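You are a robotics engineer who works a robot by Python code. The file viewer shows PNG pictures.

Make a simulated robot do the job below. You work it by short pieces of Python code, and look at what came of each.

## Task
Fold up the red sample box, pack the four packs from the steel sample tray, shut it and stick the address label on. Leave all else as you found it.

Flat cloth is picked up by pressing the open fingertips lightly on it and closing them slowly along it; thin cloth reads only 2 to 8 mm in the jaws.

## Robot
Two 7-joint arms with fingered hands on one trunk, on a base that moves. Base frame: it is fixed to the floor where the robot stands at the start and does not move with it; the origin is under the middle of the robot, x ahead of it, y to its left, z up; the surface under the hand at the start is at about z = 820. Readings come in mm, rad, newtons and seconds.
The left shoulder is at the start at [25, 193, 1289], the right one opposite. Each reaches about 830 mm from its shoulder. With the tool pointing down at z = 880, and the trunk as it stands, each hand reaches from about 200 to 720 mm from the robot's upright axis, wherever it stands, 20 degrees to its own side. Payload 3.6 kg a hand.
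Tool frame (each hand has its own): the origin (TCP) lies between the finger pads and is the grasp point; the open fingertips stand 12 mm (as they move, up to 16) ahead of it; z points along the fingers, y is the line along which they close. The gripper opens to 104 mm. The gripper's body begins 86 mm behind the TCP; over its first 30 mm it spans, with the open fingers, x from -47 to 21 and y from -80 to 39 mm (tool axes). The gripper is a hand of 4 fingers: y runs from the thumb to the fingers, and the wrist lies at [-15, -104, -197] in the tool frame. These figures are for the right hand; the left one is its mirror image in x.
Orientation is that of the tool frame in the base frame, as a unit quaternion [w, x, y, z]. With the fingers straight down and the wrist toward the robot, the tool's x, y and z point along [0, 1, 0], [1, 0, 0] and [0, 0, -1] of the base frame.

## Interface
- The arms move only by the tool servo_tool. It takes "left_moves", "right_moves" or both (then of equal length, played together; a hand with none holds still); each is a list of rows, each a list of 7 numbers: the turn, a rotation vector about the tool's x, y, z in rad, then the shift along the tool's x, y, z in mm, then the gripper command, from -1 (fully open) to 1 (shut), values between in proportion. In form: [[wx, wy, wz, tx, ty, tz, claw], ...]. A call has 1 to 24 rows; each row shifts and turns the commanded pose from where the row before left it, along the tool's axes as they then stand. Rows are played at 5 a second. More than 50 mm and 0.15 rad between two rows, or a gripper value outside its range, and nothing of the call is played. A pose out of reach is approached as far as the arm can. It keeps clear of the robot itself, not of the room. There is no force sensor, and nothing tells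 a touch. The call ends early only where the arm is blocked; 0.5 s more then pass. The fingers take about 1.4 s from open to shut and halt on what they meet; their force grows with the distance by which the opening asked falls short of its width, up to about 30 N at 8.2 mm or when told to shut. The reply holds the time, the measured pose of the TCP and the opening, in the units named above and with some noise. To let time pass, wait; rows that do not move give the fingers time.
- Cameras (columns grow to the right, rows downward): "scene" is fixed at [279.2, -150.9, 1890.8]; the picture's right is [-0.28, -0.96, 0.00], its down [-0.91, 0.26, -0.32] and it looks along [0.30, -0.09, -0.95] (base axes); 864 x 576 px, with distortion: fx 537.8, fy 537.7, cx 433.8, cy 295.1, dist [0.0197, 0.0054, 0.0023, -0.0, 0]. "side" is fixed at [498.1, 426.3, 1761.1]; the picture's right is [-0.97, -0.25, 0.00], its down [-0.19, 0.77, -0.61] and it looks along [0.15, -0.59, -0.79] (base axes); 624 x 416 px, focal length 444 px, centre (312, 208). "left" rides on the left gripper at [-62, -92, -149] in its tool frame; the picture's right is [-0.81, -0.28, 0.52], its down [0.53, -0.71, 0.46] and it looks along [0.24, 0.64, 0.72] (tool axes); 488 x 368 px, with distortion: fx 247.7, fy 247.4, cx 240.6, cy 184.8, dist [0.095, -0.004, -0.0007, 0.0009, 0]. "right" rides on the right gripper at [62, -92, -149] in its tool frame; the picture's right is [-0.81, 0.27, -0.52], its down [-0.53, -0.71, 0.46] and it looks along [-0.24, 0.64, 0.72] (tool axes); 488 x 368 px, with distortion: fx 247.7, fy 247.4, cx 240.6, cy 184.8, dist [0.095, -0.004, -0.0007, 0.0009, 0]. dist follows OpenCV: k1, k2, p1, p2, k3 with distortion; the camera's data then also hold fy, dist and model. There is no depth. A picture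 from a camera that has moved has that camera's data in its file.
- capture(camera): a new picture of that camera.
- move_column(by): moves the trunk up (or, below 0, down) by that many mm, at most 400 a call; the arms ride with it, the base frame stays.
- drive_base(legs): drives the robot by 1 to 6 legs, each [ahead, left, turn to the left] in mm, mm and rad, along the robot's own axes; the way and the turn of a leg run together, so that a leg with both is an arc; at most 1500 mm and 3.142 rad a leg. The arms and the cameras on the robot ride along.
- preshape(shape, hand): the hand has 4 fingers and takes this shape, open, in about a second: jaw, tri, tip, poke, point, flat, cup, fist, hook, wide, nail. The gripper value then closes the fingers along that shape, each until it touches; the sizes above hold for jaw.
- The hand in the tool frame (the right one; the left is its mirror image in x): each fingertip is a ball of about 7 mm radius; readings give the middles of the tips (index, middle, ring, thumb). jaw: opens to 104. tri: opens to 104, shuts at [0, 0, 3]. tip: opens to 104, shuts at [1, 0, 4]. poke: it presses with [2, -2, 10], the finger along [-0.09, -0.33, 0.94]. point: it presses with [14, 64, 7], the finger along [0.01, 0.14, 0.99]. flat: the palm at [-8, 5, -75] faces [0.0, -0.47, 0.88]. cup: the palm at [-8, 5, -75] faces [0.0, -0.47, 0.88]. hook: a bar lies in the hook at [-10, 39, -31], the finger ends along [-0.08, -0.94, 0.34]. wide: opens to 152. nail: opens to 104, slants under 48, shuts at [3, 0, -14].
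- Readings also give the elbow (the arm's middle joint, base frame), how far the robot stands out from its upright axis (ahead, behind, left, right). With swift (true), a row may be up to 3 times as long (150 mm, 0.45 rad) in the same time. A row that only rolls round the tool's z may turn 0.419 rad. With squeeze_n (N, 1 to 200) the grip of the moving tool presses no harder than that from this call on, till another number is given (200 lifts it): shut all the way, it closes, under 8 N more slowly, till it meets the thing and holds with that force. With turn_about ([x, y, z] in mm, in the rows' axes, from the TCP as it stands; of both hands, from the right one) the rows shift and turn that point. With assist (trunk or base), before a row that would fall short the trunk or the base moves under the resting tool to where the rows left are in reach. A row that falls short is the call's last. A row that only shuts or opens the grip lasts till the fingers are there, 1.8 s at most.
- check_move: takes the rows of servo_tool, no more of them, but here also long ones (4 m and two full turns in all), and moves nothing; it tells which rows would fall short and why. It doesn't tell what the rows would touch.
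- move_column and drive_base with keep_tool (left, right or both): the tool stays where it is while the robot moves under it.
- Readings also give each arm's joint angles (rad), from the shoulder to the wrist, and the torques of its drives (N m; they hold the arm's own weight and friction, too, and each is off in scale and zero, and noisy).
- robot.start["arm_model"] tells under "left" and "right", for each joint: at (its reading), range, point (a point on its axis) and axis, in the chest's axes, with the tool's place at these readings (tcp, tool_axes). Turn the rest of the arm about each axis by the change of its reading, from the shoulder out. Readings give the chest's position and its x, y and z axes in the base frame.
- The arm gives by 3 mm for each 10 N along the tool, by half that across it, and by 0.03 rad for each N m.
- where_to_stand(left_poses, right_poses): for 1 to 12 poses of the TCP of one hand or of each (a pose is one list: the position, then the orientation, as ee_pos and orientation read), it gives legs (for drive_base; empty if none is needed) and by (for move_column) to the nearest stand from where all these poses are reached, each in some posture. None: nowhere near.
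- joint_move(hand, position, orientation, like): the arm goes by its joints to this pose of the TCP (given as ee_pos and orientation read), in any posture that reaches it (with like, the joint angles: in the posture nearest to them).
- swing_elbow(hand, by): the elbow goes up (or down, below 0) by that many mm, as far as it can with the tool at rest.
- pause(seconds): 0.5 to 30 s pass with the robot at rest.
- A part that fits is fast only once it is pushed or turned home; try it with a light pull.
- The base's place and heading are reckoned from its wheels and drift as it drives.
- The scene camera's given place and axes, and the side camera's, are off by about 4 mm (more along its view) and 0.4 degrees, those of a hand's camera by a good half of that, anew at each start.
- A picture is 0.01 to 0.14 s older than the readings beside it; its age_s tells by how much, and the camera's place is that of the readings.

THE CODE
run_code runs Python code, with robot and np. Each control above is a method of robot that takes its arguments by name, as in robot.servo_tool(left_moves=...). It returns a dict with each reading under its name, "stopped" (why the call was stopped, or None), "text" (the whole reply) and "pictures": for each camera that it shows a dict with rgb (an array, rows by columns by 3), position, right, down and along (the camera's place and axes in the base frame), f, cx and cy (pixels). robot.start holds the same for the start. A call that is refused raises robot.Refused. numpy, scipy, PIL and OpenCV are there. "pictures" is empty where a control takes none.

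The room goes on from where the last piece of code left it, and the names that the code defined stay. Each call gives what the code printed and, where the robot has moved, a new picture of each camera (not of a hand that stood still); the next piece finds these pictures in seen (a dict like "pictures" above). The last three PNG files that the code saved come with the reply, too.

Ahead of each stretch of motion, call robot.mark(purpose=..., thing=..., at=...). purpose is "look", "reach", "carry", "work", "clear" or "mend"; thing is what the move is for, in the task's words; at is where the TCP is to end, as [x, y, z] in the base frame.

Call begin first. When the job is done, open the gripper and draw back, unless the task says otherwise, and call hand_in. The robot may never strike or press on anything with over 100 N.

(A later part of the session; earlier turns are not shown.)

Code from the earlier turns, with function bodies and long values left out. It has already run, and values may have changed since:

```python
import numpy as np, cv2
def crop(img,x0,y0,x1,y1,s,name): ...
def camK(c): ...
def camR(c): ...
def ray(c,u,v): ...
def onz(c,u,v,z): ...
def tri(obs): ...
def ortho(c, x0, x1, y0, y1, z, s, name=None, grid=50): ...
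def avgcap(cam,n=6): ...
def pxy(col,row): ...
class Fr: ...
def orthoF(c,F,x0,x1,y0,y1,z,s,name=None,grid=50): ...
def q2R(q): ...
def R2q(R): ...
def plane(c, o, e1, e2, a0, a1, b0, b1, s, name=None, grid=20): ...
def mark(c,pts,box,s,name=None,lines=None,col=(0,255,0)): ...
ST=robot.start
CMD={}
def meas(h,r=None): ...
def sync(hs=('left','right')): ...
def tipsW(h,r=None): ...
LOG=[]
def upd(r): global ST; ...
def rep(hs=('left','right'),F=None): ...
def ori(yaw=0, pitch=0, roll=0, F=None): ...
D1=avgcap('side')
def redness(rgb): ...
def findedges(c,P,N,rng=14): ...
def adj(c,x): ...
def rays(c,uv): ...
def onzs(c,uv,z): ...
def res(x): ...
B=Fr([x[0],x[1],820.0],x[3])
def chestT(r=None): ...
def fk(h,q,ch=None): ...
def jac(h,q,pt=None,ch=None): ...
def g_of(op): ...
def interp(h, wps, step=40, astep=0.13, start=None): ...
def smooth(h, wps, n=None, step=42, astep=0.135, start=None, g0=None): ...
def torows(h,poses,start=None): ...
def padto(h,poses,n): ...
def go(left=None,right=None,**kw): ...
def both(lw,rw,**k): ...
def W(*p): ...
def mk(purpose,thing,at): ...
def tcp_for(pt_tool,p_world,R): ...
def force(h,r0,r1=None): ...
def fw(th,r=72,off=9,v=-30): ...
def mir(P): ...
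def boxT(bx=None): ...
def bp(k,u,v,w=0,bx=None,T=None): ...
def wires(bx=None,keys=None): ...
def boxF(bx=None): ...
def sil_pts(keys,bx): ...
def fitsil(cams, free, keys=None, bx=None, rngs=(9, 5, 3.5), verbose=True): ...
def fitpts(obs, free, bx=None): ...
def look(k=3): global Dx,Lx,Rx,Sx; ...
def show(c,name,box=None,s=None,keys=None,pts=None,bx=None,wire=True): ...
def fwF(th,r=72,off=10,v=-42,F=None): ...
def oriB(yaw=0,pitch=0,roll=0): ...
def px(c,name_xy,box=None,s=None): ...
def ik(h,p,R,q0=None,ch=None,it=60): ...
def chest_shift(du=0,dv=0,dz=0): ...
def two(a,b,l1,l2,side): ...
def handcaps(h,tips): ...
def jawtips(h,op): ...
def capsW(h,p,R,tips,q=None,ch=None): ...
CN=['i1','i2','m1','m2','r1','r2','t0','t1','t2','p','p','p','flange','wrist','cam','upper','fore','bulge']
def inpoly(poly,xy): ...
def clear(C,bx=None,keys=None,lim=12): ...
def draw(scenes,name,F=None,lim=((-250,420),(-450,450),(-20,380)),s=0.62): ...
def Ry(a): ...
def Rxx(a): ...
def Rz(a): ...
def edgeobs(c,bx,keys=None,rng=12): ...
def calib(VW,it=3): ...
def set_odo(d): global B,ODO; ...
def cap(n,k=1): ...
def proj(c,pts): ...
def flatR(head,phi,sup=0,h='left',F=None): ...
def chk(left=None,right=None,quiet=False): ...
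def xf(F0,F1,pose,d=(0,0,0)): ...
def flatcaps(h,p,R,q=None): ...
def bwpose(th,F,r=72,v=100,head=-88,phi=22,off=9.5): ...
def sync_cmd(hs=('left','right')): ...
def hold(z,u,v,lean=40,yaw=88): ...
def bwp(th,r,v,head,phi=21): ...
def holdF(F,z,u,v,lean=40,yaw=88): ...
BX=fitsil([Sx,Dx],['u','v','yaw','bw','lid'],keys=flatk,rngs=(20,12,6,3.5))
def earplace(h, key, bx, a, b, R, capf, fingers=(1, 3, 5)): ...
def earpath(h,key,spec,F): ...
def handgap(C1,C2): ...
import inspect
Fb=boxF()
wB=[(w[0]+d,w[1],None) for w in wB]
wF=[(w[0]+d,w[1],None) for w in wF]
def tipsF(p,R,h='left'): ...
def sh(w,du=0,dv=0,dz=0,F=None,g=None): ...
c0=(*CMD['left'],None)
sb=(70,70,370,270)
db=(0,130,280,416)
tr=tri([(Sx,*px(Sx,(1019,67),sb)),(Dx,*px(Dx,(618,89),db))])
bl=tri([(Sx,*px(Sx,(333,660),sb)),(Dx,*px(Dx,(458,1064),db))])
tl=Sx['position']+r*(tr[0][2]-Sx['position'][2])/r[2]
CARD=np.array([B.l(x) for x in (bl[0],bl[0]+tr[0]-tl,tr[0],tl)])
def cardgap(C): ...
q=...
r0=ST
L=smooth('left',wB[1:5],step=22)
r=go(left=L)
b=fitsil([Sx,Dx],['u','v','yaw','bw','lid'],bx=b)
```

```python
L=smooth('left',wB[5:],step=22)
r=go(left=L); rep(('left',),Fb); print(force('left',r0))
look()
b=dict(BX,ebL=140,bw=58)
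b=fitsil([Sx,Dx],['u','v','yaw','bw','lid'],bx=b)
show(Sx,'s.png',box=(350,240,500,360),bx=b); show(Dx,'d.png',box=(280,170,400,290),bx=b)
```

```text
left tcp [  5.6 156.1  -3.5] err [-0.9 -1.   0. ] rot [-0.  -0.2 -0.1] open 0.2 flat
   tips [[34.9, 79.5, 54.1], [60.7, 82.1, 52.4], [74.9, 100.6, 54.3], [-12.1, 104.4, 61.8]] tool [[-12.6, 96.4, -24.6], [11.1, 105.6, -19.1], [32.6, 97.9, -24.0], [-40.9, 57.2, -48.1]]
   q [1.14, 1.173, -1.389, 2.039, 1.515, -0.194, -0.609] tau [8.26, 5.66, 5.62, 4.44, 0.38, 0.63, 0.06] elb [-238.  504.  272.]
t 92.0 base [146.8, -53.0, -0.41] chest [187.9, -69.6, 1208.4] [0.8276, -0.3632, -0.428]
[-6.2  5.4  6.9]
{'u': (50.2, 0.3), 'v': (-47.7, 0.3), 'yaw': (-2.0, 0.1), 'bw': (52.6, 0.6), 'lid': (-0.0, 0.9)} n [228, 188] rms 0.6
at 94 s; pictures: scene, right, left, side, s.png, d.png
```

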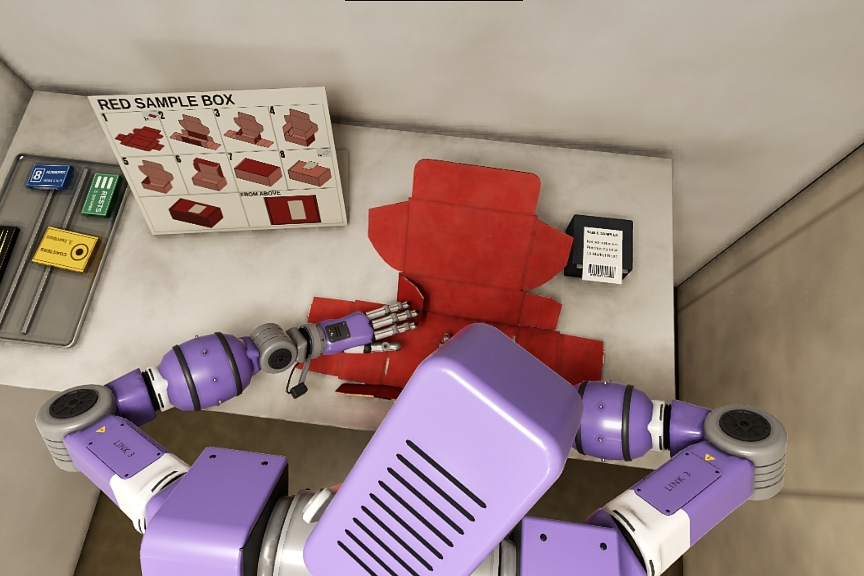

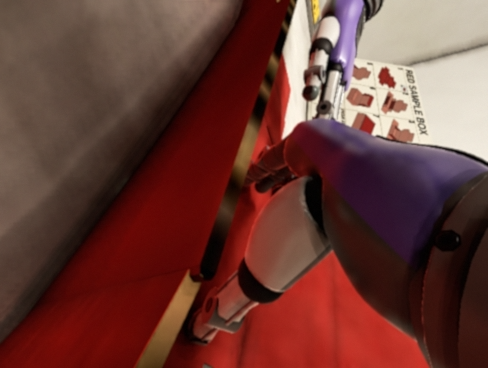

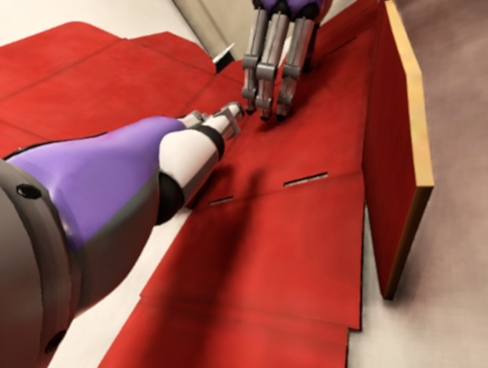

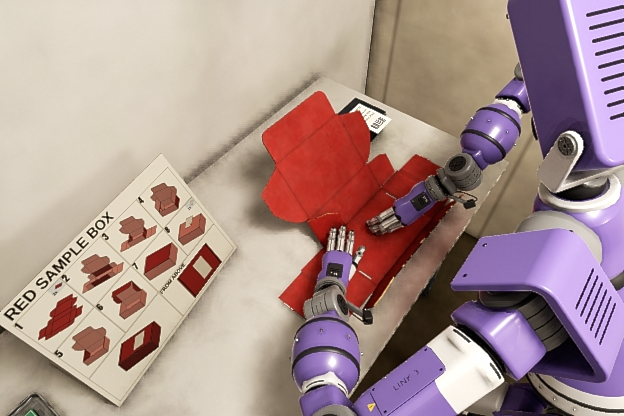

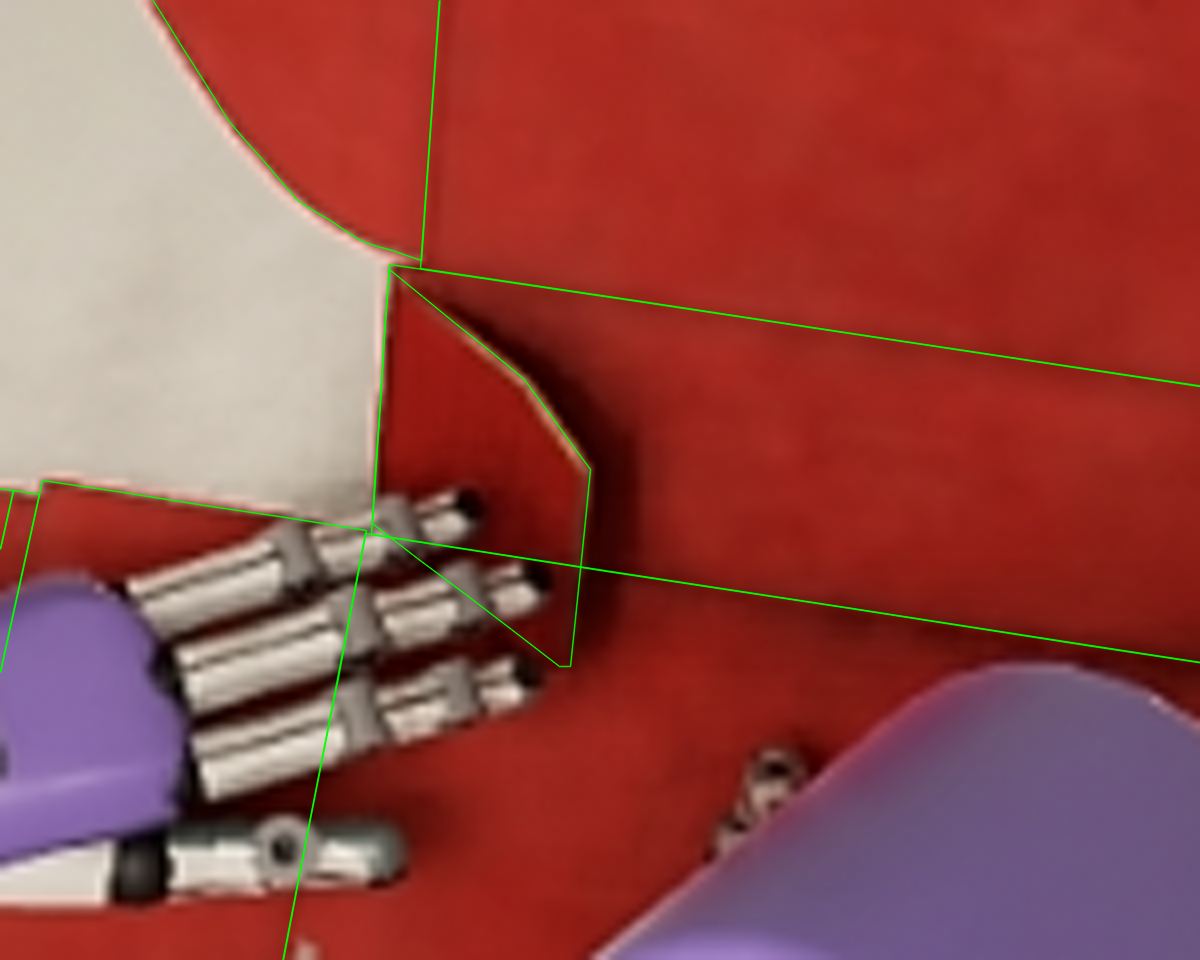

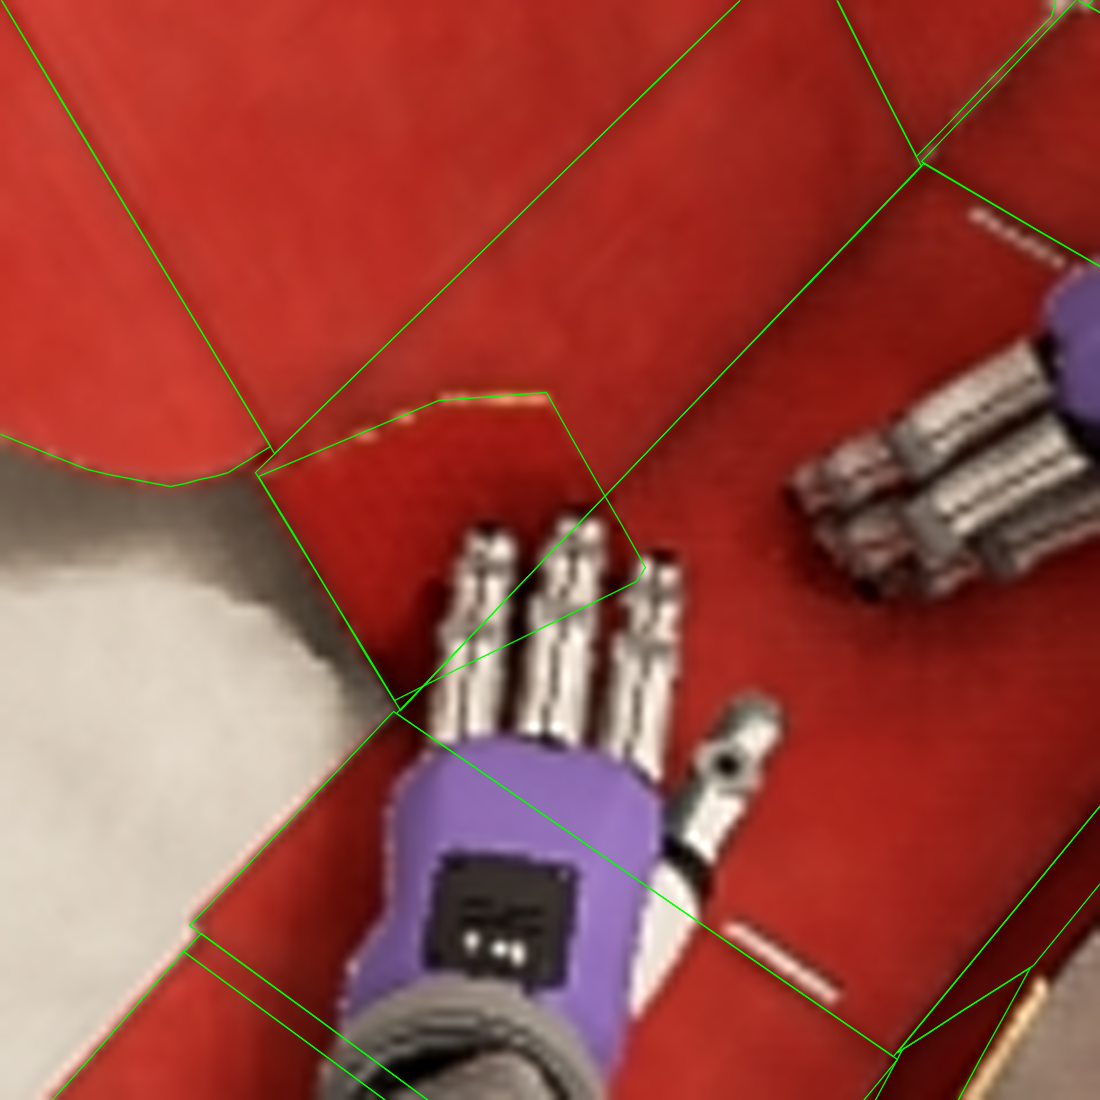

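```python
BX.update(u=50.2,v=-47.8,bw=54)
obs=[(Lx,'efL',(-148,204,0),np.array((424,187.))),(Lx,'efL',(-86,204,0),np.array((388,297.))),(Lx,'base',(-61,122,1.5),np.array((328,175.))),(Lx,'base',(-27,122,1.5),np.array((284,184.))),(Lx,'sL',(-83,213.5,1.5),np.array((361,329.))),(Lx,'efL',(-160,178,0),np.array((411,64.)))]
b=fitpts(obs,['u','v','fw','efL'])
show(Lx,'l.png',bx=b)
b2=fitsil([Sx,Dx],['fw','efL'],keys=['fw','efL'])
BX.update(fw=b['fw'],efL=b['efL'])
c0=(*CMD['left'],None)
wp=[wB[5],sh(wB[4],-30,30,5),sh(wF[0],70,62,22),sh(wF[0],10,50,6),sh(wF[0],-18,8,0)]
L=smooth('left',wp)
q=None
for p,R,g in L:
    q,e=ik('left',p,R,q); print(tipsF(p,R)[[1,3]].round(0).tolist(),round(e,1),clear(flatcaps('left',p,R,q),dict(BX,ebL=74),lim=10))
ok=chk(left=L)
```

```text
{'u': 49.8, 'v': -46.7, 'fw': 66.9, 'efL': -6.2} [-0.3 -5.9 -1.2  6.9  1.4 -3.2  0.7 -0.9 -0.8 -1.1  1.2  4.7]
{'fw': (67.8, 0.6), 'efL': (-6.7, 0.7)} n [18, 14] rms 0.65
[[57.0, 94.0, 57.0], [-12.0, 123.0, 66.0]] 0.0 {'ebL/m1': -4, 'ebL/m2': 3, 'ebL/r1': -5, 'ebL/r2': -8}
[[43.0, 119.0, 63.0], [-22.0, 157.0, 72.0]] 0.0 {'ebL/m1': 7, 'ebL/m2': -4, 'ebL/r2': -9}
[[22.0, 156.0, 66.0], [-39.0, 199.0, 76.0]] 0.0 {'ebL/m2': 4}
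[[-6.0, 192.0, 65.0], [-63.0, 241.0, 75.0]] 0.0 {}
[[-45.0, 225.0, 58.0], [-98.0, 279.0, 67.0]] 0.0 {}
[[-81.0, 237.0, 48.0], [-129.0, 295.0, 58.0]] 0.0 {}
[[-123.0, 228.0, 37.0], [-172.0, 286.0, 46.0]] 0.0 {}
[[-152.0, 202.0, 31.0], [-201.0, 260.0, 40.0]] 0.0 {}
[[-160.0, 182.0, 29.0], [-209.0, 240.0, 38.0]] 0.0 {}
every row is in reach
at 96 s; pictures: scene, side, l.png
```

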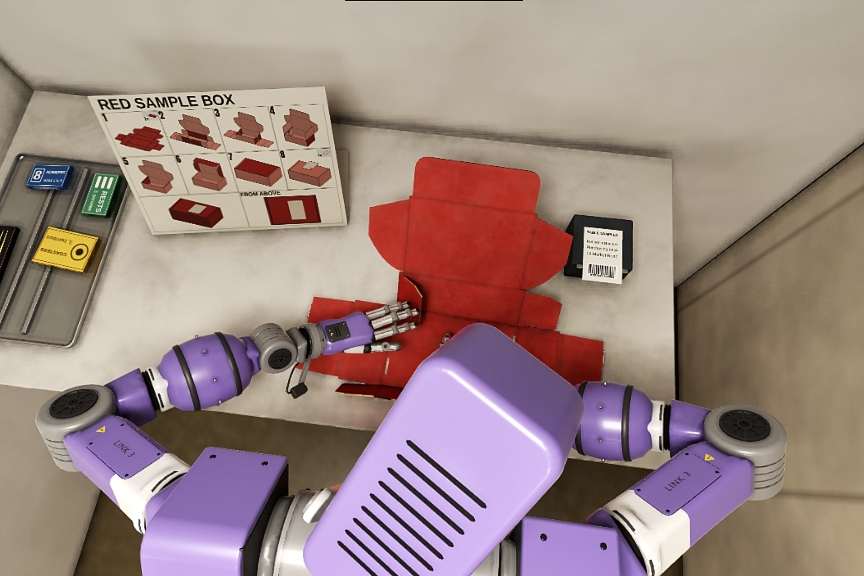

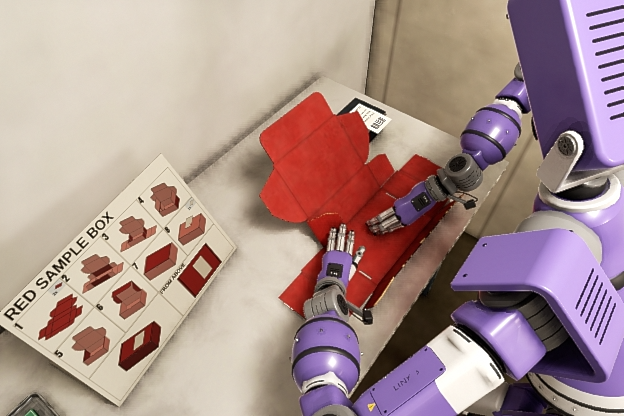

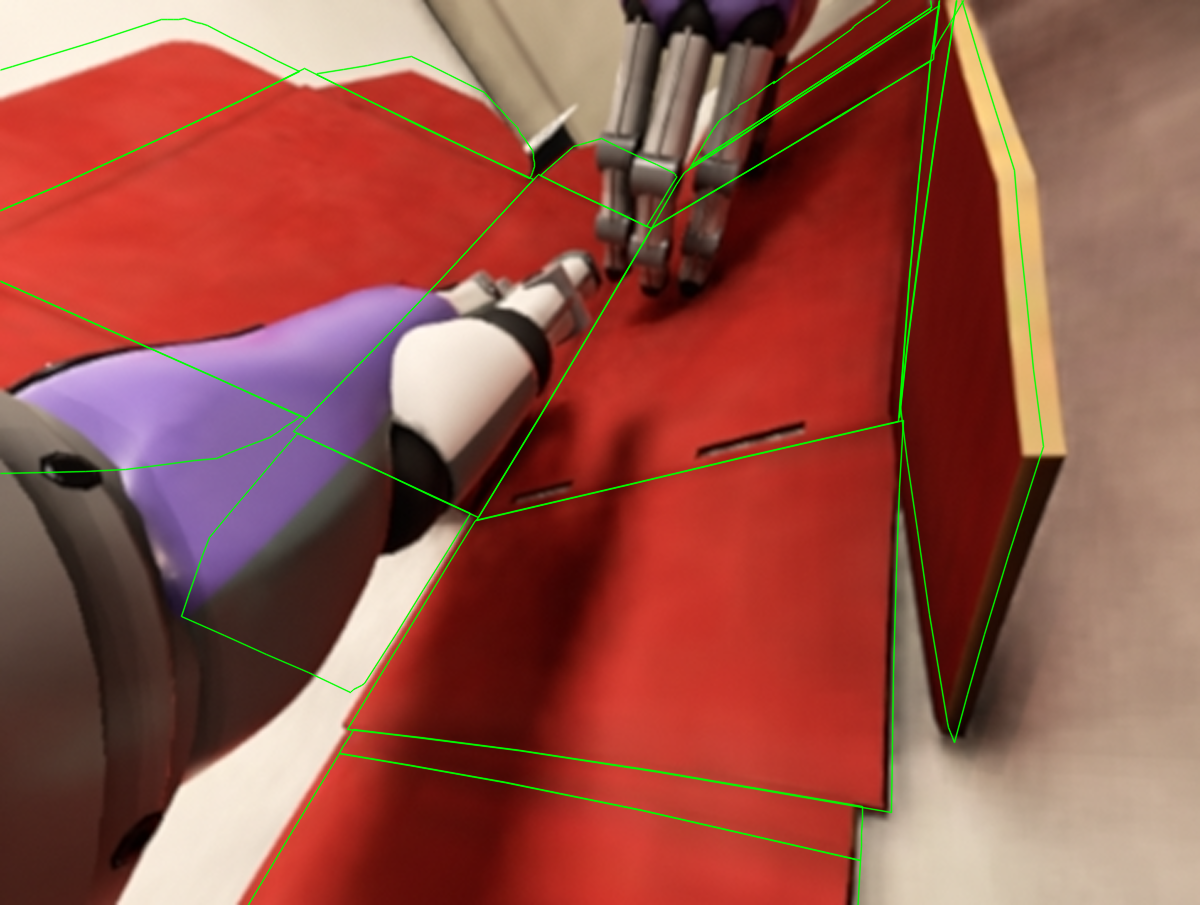

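```python
specF=[(-7,67,40,62,-92),(12,69,40,62,-92),(36,70,40,62,-92),(62,70,40,62,-94),(86,69,40,62,-98),(108,66,38,60,-102),(128,62,34,58,-106),(143,58,32,56,-108)]
Fb=boxF(); wF,bF=earpath('left','efL',specF,Fb)
wp=[wB[5],sh(wB[4],-30,30,5),sh(wF[0],70,62,22),sh(wF[0],10,48,6),sh(wF[0],-15,6,0)]
L=smooth('left',wp)
q=None
for p,R,g in L[3:]:
    q,e=ik('left',p,R,q); print(tipsF(p,R)[[1,3]].round(0).tolist(),round(e,1),clear(flatcaps('left',p,R,q),dict(BX,ebL=74),lim=10))
for (p,R,g),bb in zip(wF,bF):
    q,e=ik('left',p,R,q); print(tipsF(p,R)[[1,3]].round(0).tolist(),round(e,1),clear(flatcaps('left',p,R,q),dict(bb,ebL=74),lim=6))
L2=smooth('left',wF[1:5],step=22,start=L[-1][:2])
if chk(left=L+L2):
    mk('reach','red sample box: front left ear',L[-1][0]); r=go(left=L)
    look(); b=fitsil([Sx,Dx],['u','v','yaw','bw','lid'],bx=dict(BX,ebL=74)); BX.update(b)
    show(Sx,'s.png',box=(320,240,500,420),bx=b); show(Lx,'l.png',bx=b)
```

```text
[[-5.0, 191.0, 66.0], [-62.0, 240.0, 75.0]] 0.0 {}
[[-42.0, 227.0, 58.0], [-95.0, 281.0, 68.0]] 0.0 {}
[[-74.0, 239.0, 50.0], [-123.0, 297.0, 59.0]] 0.0 {}
[[-117.0, 229.0, 38.0], [-166.0, 286.0, 48.0]] 0.0 {}
[[-145.0, 203.0, 32.0], [-194.0, 260.0, 41.0]] 0.0 {'efL/r2': 8}
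[[-152.0, 183.0, 30.0], [-200.0, 240.0, 39.0]] 0.0 {}
[[-137.0, 177.0, 30.0], [-185.0, 234.0, 39.0]] 0.0 {'efL/r2': -5}
[[-116.0, 179.0, 39.0], [-165.0, 236.0, 48.0]] 0.0 {'efL/r2': 0}
[[-92.0, 172.0, 47.0], [-141.0, 230.0, 57.0]] 0.0 {'efL/r2': 0}
[[-67.0, 157.0, 55.0], [-114.0, 216.0, 64.0]] 0.0 {'efL/m2': 3, 'efL/r2': 0}
[[-42.0, 139.0, 61.0], [-84.0, 201.0, 70.0]] 0.0 {'efL/m2': 0, 'efL/r2': 6}
[[-43.0, 116.0, 61.0], [-81.0, 181.0, 70.0]] 0.0 {'efL/m2': -1}
[[-49.0, 95.0, 56.0], [-82.0, 162.0, 65.0]] 0.0 {'efL/i2': 3, 'efL/m2': -1}
[[-53.0, 75.0, 52.0], [-84.0, 144.0, 61.0]] 0.0 {'efL/i2': 0, 'efL/m2': 1}
every row is in reach
{'u': (50.3, 0.2), 'v': (-48.2, 0.3), 'yaw': (-1.9, 0.0), 'bw': (49.0, 0.7), 'lid': (-0.4, 1.0)} n [221, 208] rms 0.64
at 103 s; pictures: scene, left, side, s.png, l.png
```

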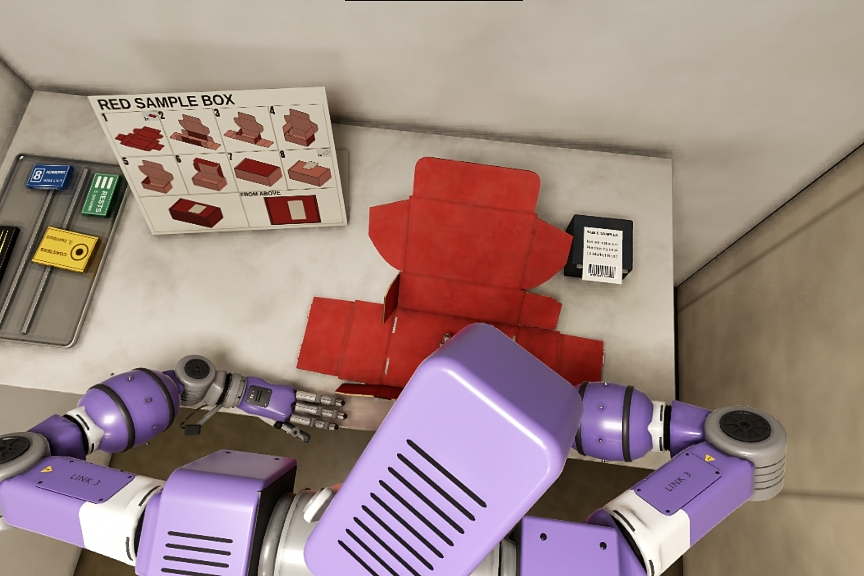

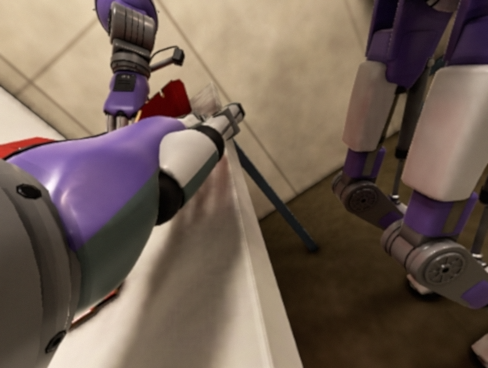

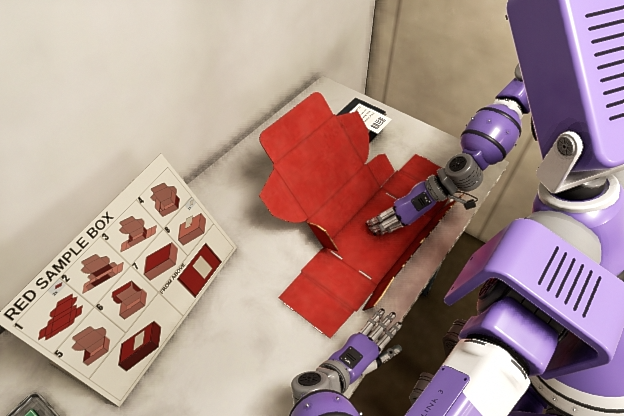

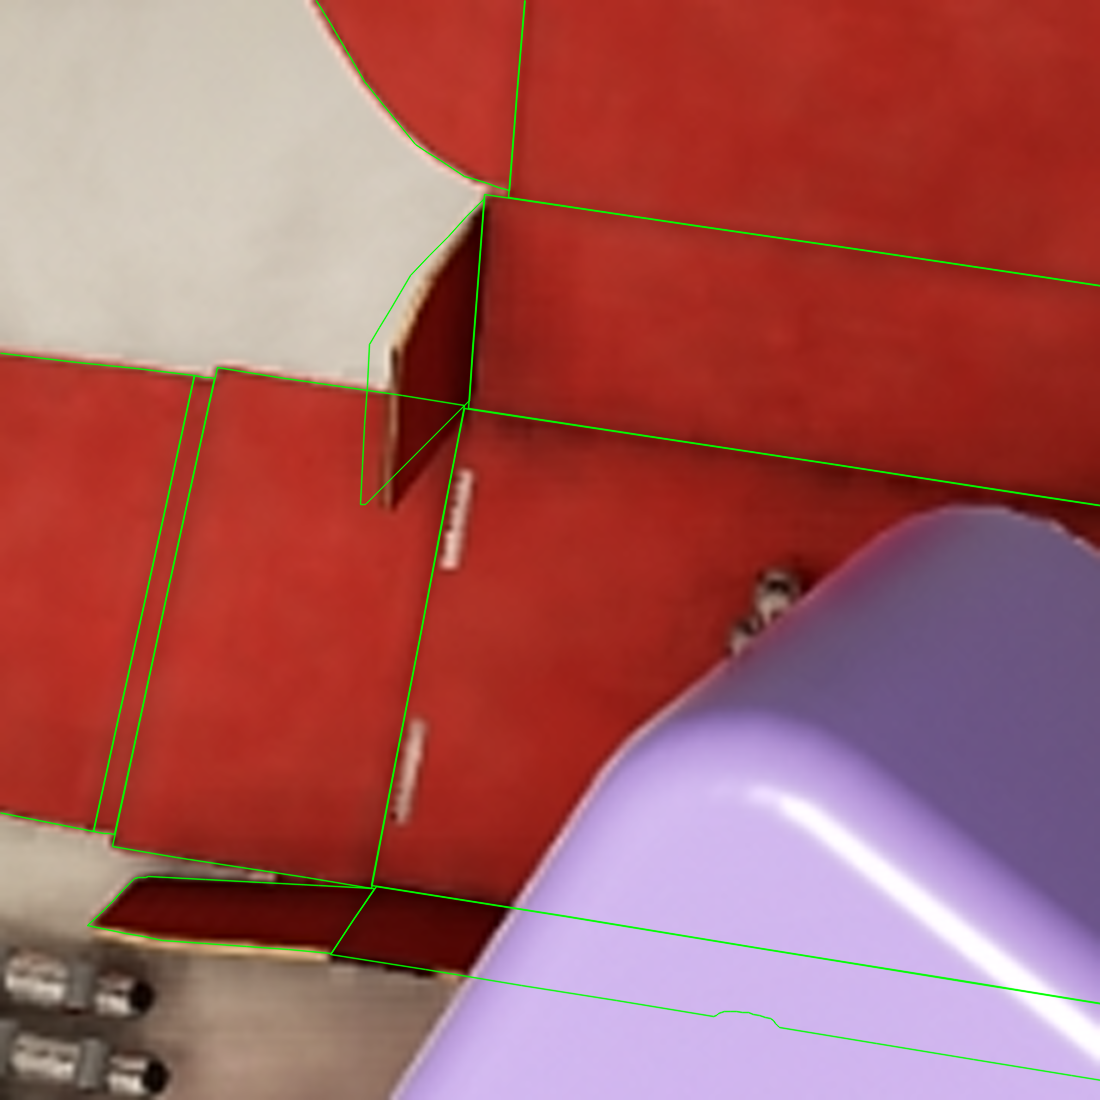

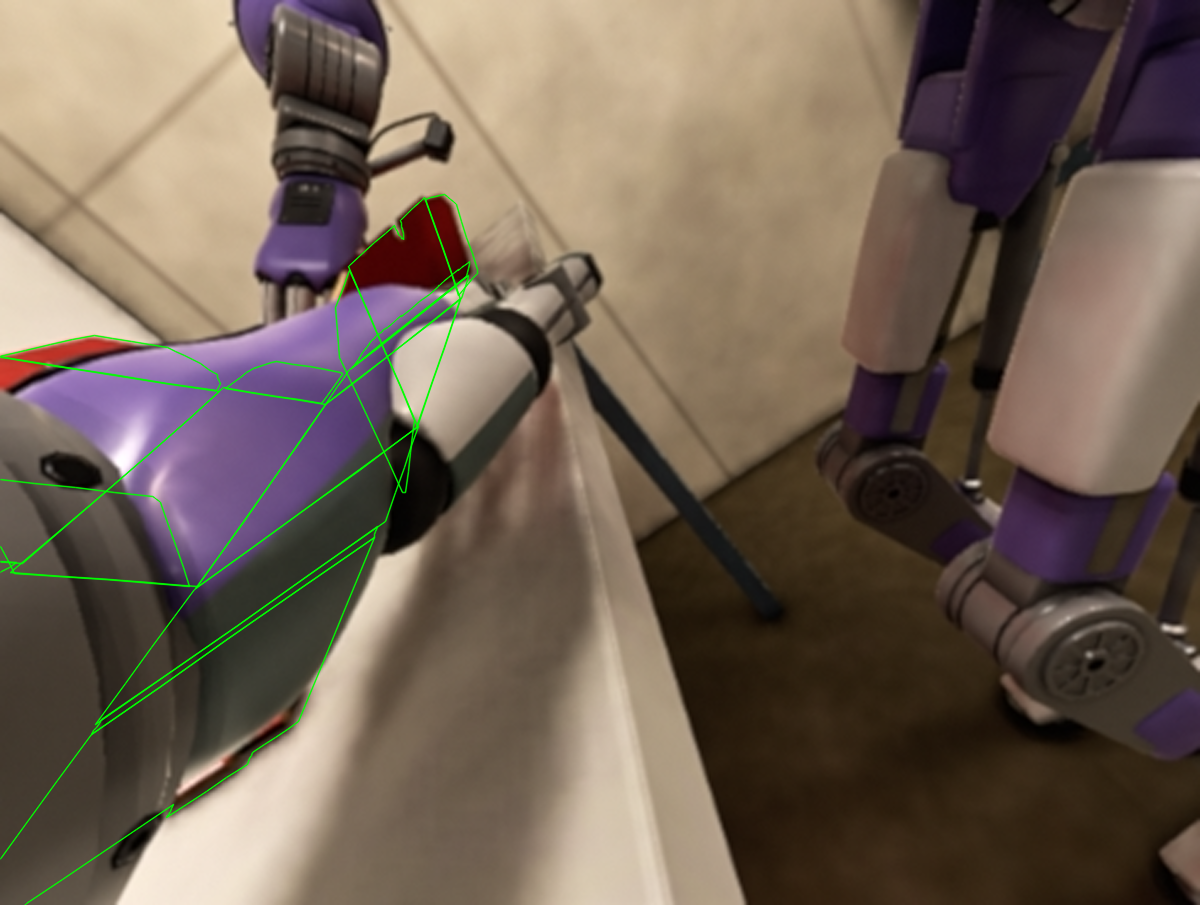

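```python
BX.update(ebL=81)
specF=[(-7,67,40,62,-92),(12,69,38,62,-92),(36,70,36,62,-92),(62,70,32,62,-94),(86,69,27,62,-98),(108,68,23,62,-102),(128,66,20,62,-106),(143,63,18,60,-108)]
Fb=boxF(); wF,bF=earpath('left','efL',specF,Fb)
q=None
for (p,R,g),bb in zip(wF,bF):
    q,e=ik('left',p,R,q); C=flatcaps('left',p,R,q); print(tipsF(p,R)[[1,3]].round(0).tolist(),round(e,1),clear(C,bb,lim=8),handgap(C,capsW('right',*meas('right')[:2],ST['right_fingertips'])))
L=smooth('left',wF[1:],step=24)
r0=ST
if chk(left=L):
    mk('work','red sample box: fold front left ear in',L[-1][0]); r=go(left=L); rep(('left',),Fb); print(force('left',r0))
    look(); b=fitsil([Sx,Dx],['u','v','yaw','bw','lid'],bx=dict(BX,efL=140,fw=63))
    show(Sx,'s.png',box=(320,240,500,420),bx=b); show(Dx,'d.png',box=(290,190,450,350),bx=b)
```

```text
[[-137.0, 177.0, 30.0], [-185.0, 234.0, 39.0]] 0.0 {'efL/r2': -5} (181, 'r2', 'i1')
[[-116.0, 179.0, 37.0], [-164.0, 236.0, 46.0]] 0.0 {'efL/r2': 0} (173, 'r2', 'i1')
[[-91.0, 172.0, 44.0], [-139.0, 230.0, 53.0]] 0.0 {'efL/r2': -1} (158, 'm2', 'i1')
[[-65.0, 157.0, 47.0], [-111.0, 216.0, 57.0]] 0.0 {'efL/m2': 3, 'efL/r2': 0} (135, 'm2', 'm1')
[[-37.0, 139.0, 48.0], [-80.0, 201.0, 58.0]] 0.0 {'efL/m2': -1, 'efL/r2': 6} (109, 'm2', 'm1')
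[[-33.0, 115.0, 46.0], [-71.0, 180.0, 55.0]] 0.0 {'efL/m2': -1} (85, 'm2', 'm1')
[[-36.0, 92.0, 43.0], [-70.0, 159.0, 52.0]] 0.0 {'efL/i2': 3, 'efL/m2': 0} (62, 'r2', 'm1')
[[-40.0, 72.0, 39.0], [-71.0, 140.0, 48.0]] 0.0 {'efL/i2': 0, 'efL/m2': 1} (43, 'r2', 'm1')
every row is in reach
left tcp [-20.1 160.3 -15.8] err [ 0.5 -2.1  0.8] rot [-0.3  0.   0.3] open 0.2 flat
   tips [[-54.8, 86.0, 43.5], [-37.7, 68.2, 41.9], [-14.8, 71.2, 42.2], [-70.1, 138.6, 49.7]] tool [[-10.3, 97.3, -25.7], [11.4, 107.7, -20.0], [32.2, 98.6, -23.8], [-40.9, 57.2, -48.1]]
   q [1.155, 0.915, -1.169, 1.609, 2.135, -1.147, -1.655] tau [10.68, 4.1, 5.76, 4.05, 0.9, -0.15, 0.15] elb [-188.  457.  224.]
t 107.1 base [146.8, -53.0, -0.41] chest [187.3, -70.5, 1205.9] [0.8265, -0.3627, -0.4305]
[-3.1  4.3 -1.5]
{'u': (50.1, 0.2), 'v': (-48.1, 0.3), 'yaw': (-1.9, 0.1), 'bw': (48.5, 0.7), 'lid': (0.1, 0.9)} n [219, 171] rms 0.58
at 109 s; pictures: scene, left, side, s.png, d.png
```

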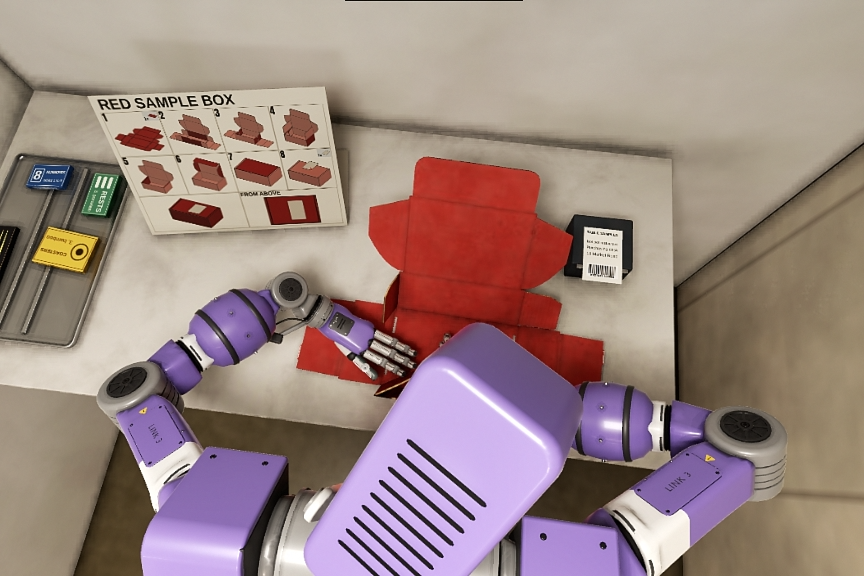

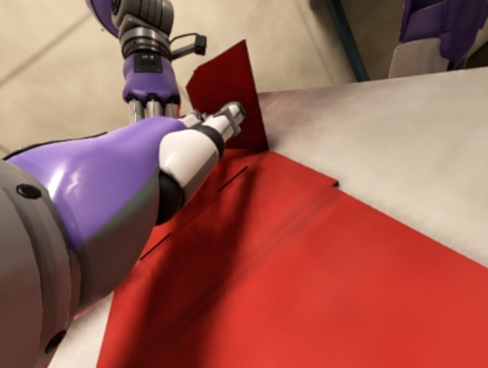

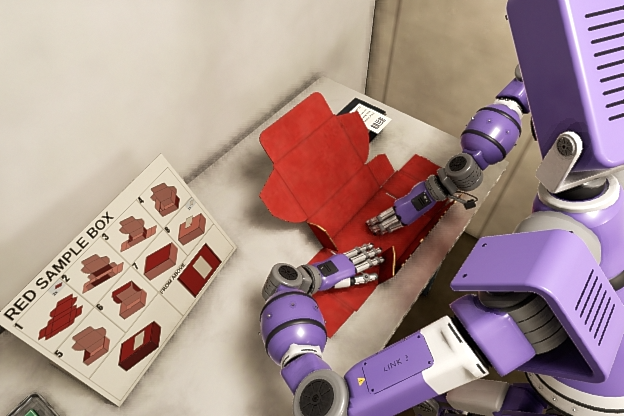

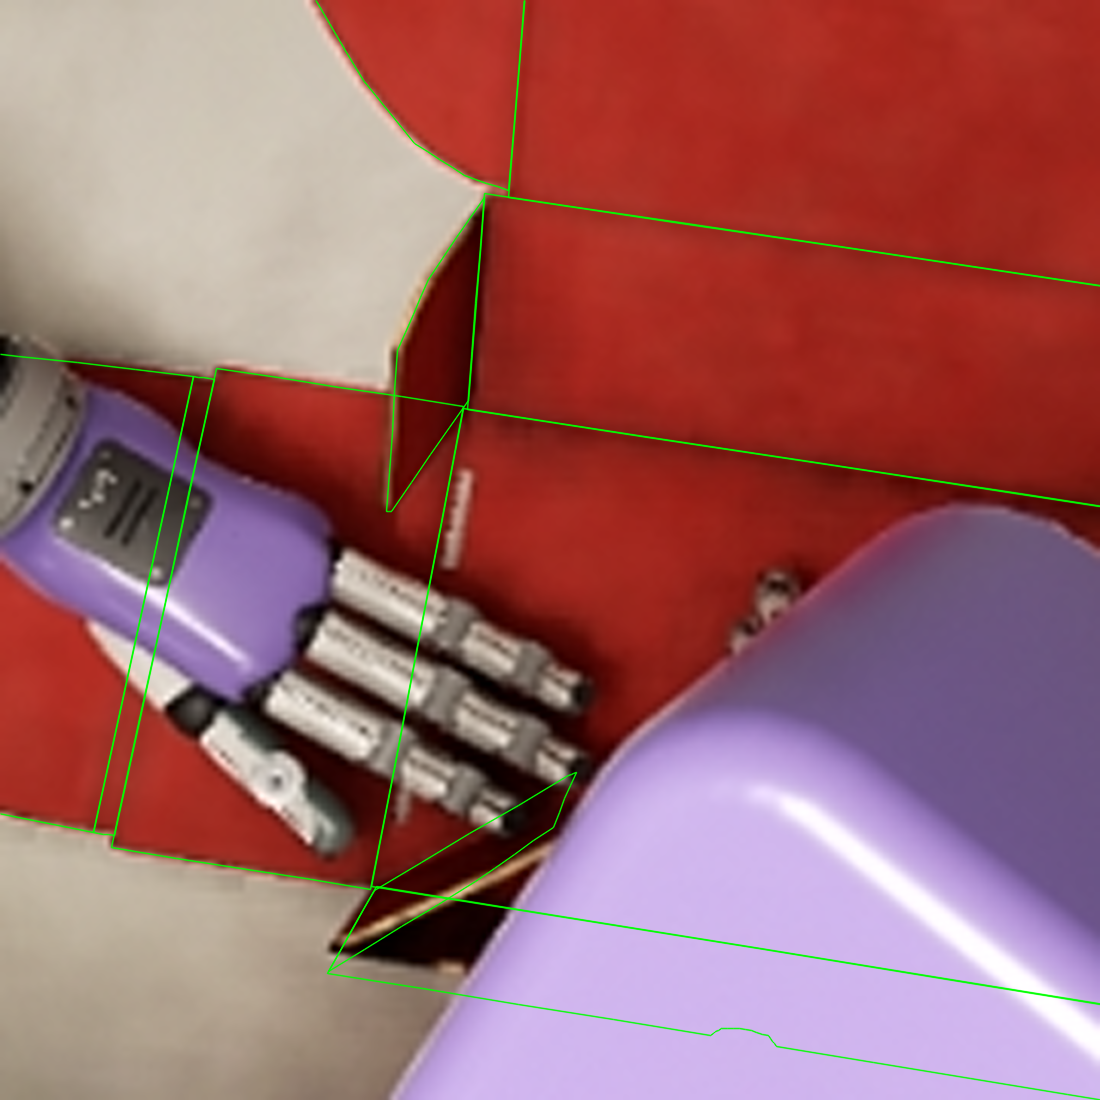

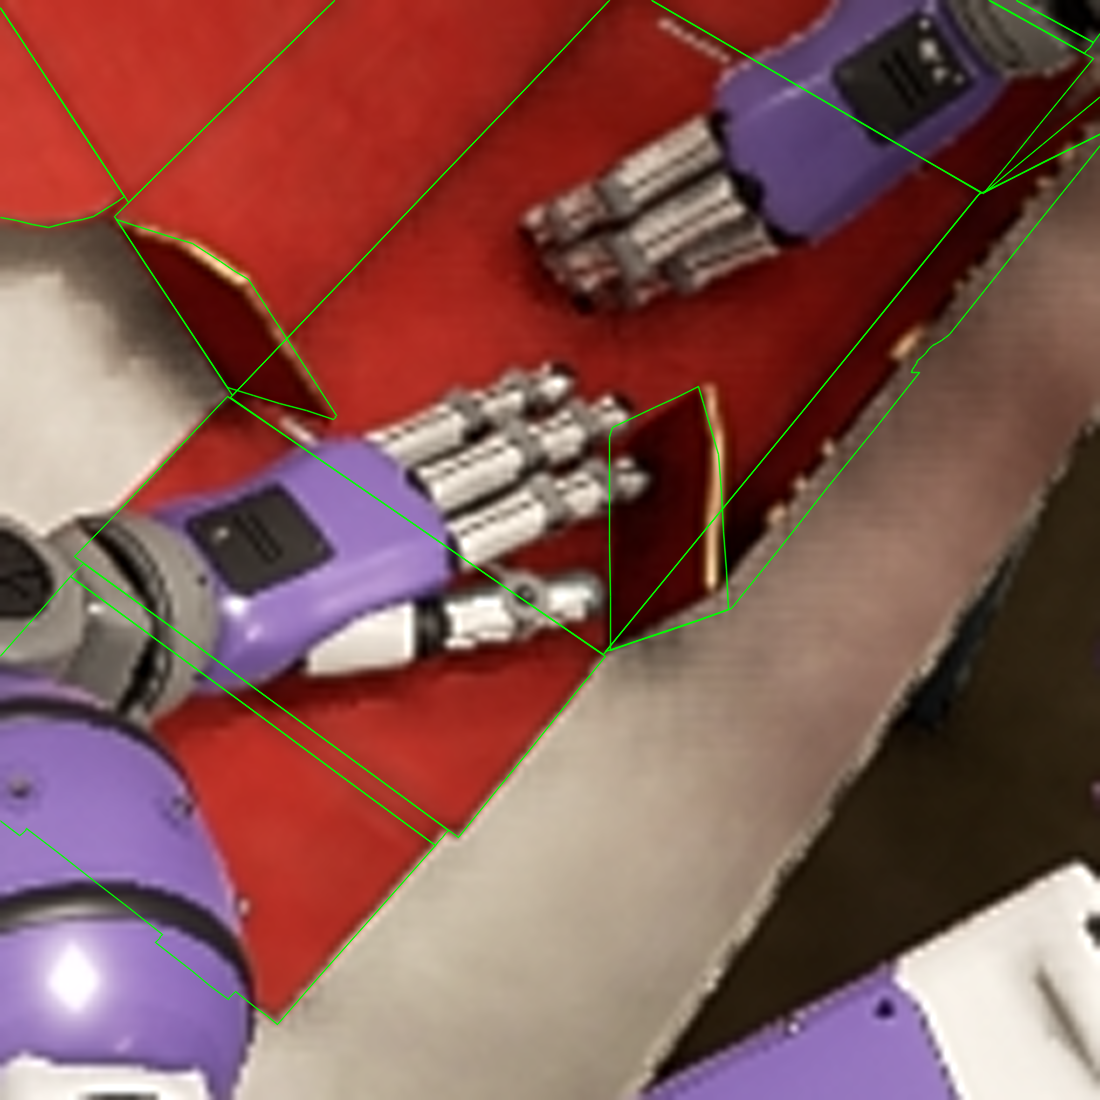

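```python
print([(l['time'],l['chest position'],l['chest axes'][0],l['robot x, y, heading']) for l in LOG[::6]])
show(Sx,'s.png',box=(555,200,655,300),wire=False); show(D1 if 'D1' in globals() else Dx,'d.png',box=(330,85,410,150),wire=False)
```

```text
[(1.7, [6.1, -2.5, 1293.8], [0.8917, -0.3916, -0.2269], [0.3, -2.6, -0.408]), (14.8, [5.1, -2.5, 1293.1], [0.8913, -0.3917, -0.2283], [0.3, -2.6, -0.408]), (31.9, [5.9, -2.6, 1291.8], [0.8912, -0.3918, -0.2284], [0.3, -2.6, -0.408]), (54.0, [152.7, -54.9, 1292.5], [0.8916, -0.3911, -0.2285], [146.8, -53.0, -0.41]), (63.3, [188.1, -70.1, 1206.6], [0.8272, -0.3629, -0.4291], [146.8, -53.0, -0.41]), (73.4, [188.6, -70.5, 1206.8], [0.8269, -0.3627, -0.4298], [146.8, -53.0, -0.41]), (92.0, [187.9, -69.6, 1208.4], [0.8276, -0.3632, -0.428], [146.8, -53.0, -0.41])]
at 109 s; pictures: s.png, d.png
```

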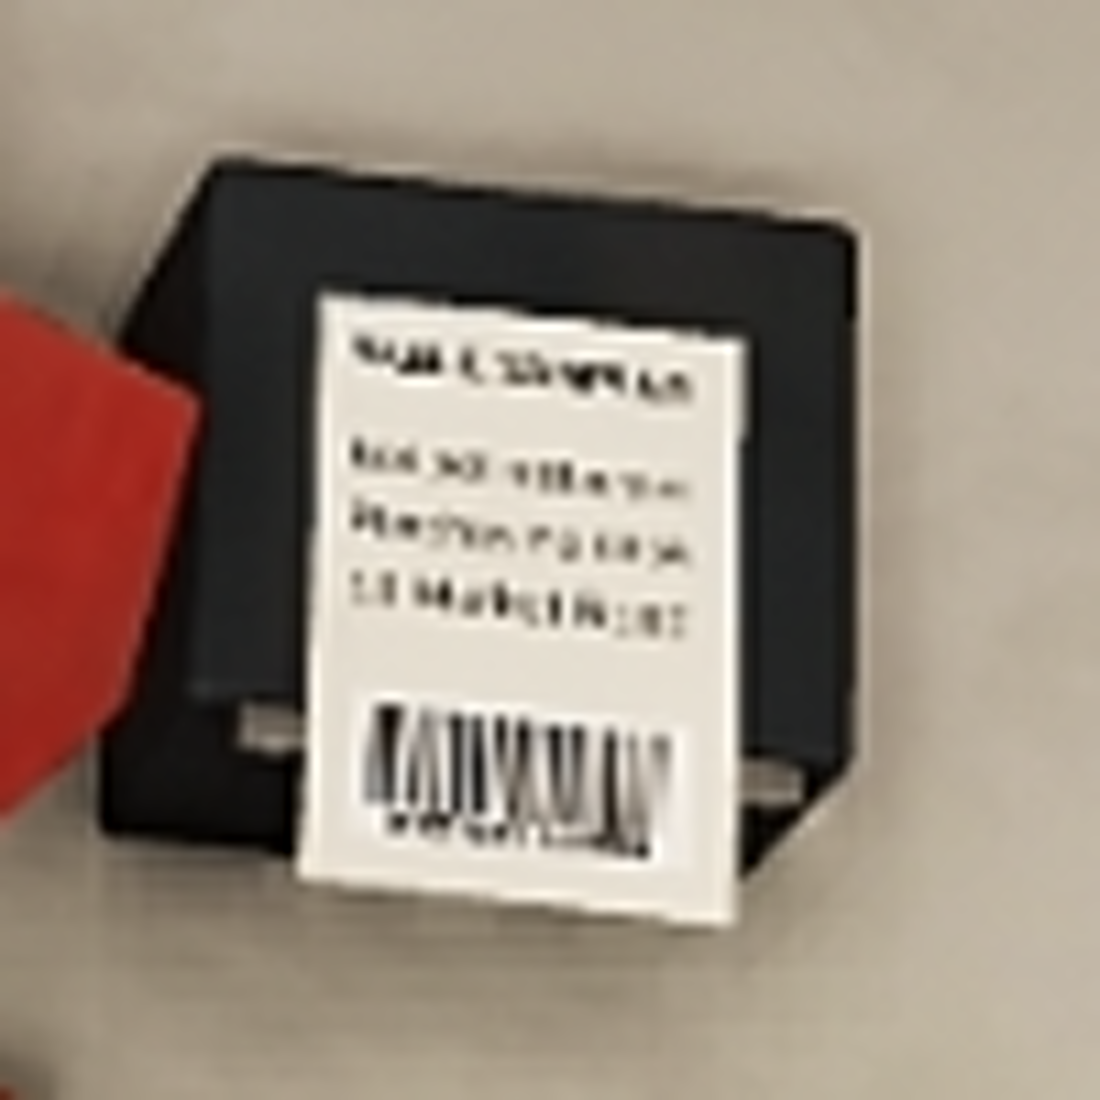

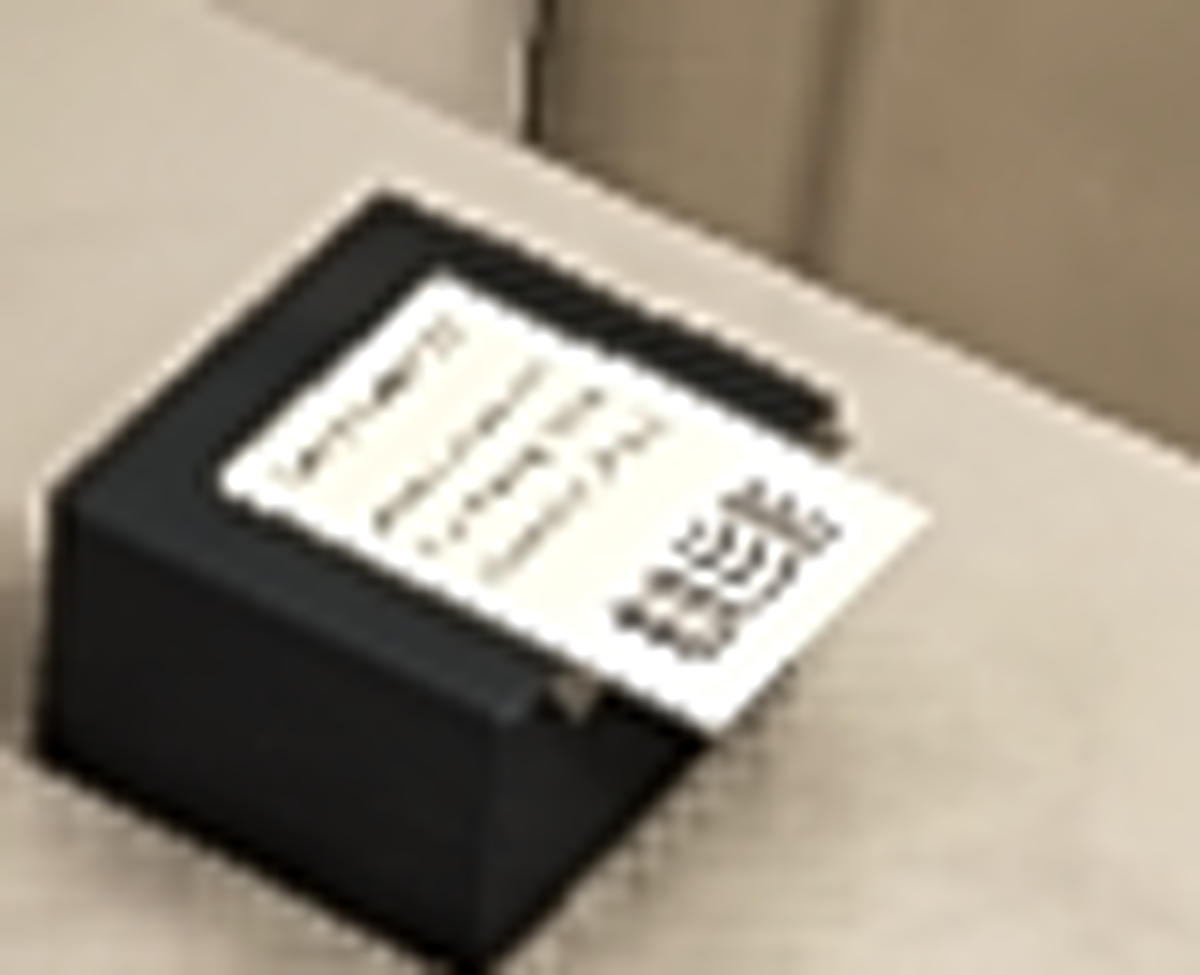

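```python
sb=(555,200,655,300); db=(330,85,410,150)
prs=dict(lab_bl=((320,293),(215,482)),lab_br=((748,340),(438,268)),lab_fr=((738,927),(938,515)),lab_fl=((298,878),(712,738)),d_bl=((215,158),(48,492)),d_br=((860,230),(380,188)),d_fl=((190,695),(500,728)),d_fr=((858,772),(842,408)),d_fl0=((100,832),(478,985)))
LP={}
for k,(a,b) in prs.items():
    p,e=tri([(Sx,*px(Sx,a,sb)),(Dx,*px(Dx,b,db))]); LP[k]=B.l(p); print(k,LP[k].round(1),e)
def boxgap(C,lo,hi):
    m=(1e9,)
    for n,(p,q,r) in zip(CN,C):
        P=B.l(np.linspace(p,q,9)); dd=np.linalg.norm(np.maximum(0,np.maximum(np.array(lo)-P,P-np.array(hi))),axis=1).min()-r
        if dd<m[0]: m=(round(float(dd)),n)
    return m
chU=chestT([l for l in LOG if l['time']==54.0][0])
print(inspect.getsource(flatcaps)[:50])
```

```text
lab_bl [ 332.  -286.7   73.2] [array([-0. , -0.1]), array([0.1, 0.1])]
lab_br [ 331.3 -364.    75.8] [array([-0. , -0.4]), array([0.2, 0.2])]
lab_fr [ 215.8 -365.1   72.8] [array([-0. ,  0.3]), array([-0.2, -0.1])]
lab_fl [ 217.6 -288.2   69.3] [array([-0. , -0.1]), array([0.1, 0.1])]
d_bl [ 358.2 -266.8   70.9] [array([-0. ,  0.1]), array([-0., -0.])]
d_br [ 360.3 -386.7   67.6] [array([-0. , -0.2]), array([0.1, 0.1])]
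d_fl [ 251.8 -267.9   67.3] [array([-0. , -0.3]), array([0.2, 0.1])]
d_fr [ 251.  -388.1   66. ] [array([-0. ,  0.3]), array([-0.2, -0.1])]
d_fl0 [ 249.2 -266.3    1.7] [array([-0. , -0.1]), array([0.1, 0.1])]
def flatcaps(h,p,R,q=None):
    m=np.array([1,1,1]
at 109 s; pictures: none, as the robot has not moved
```

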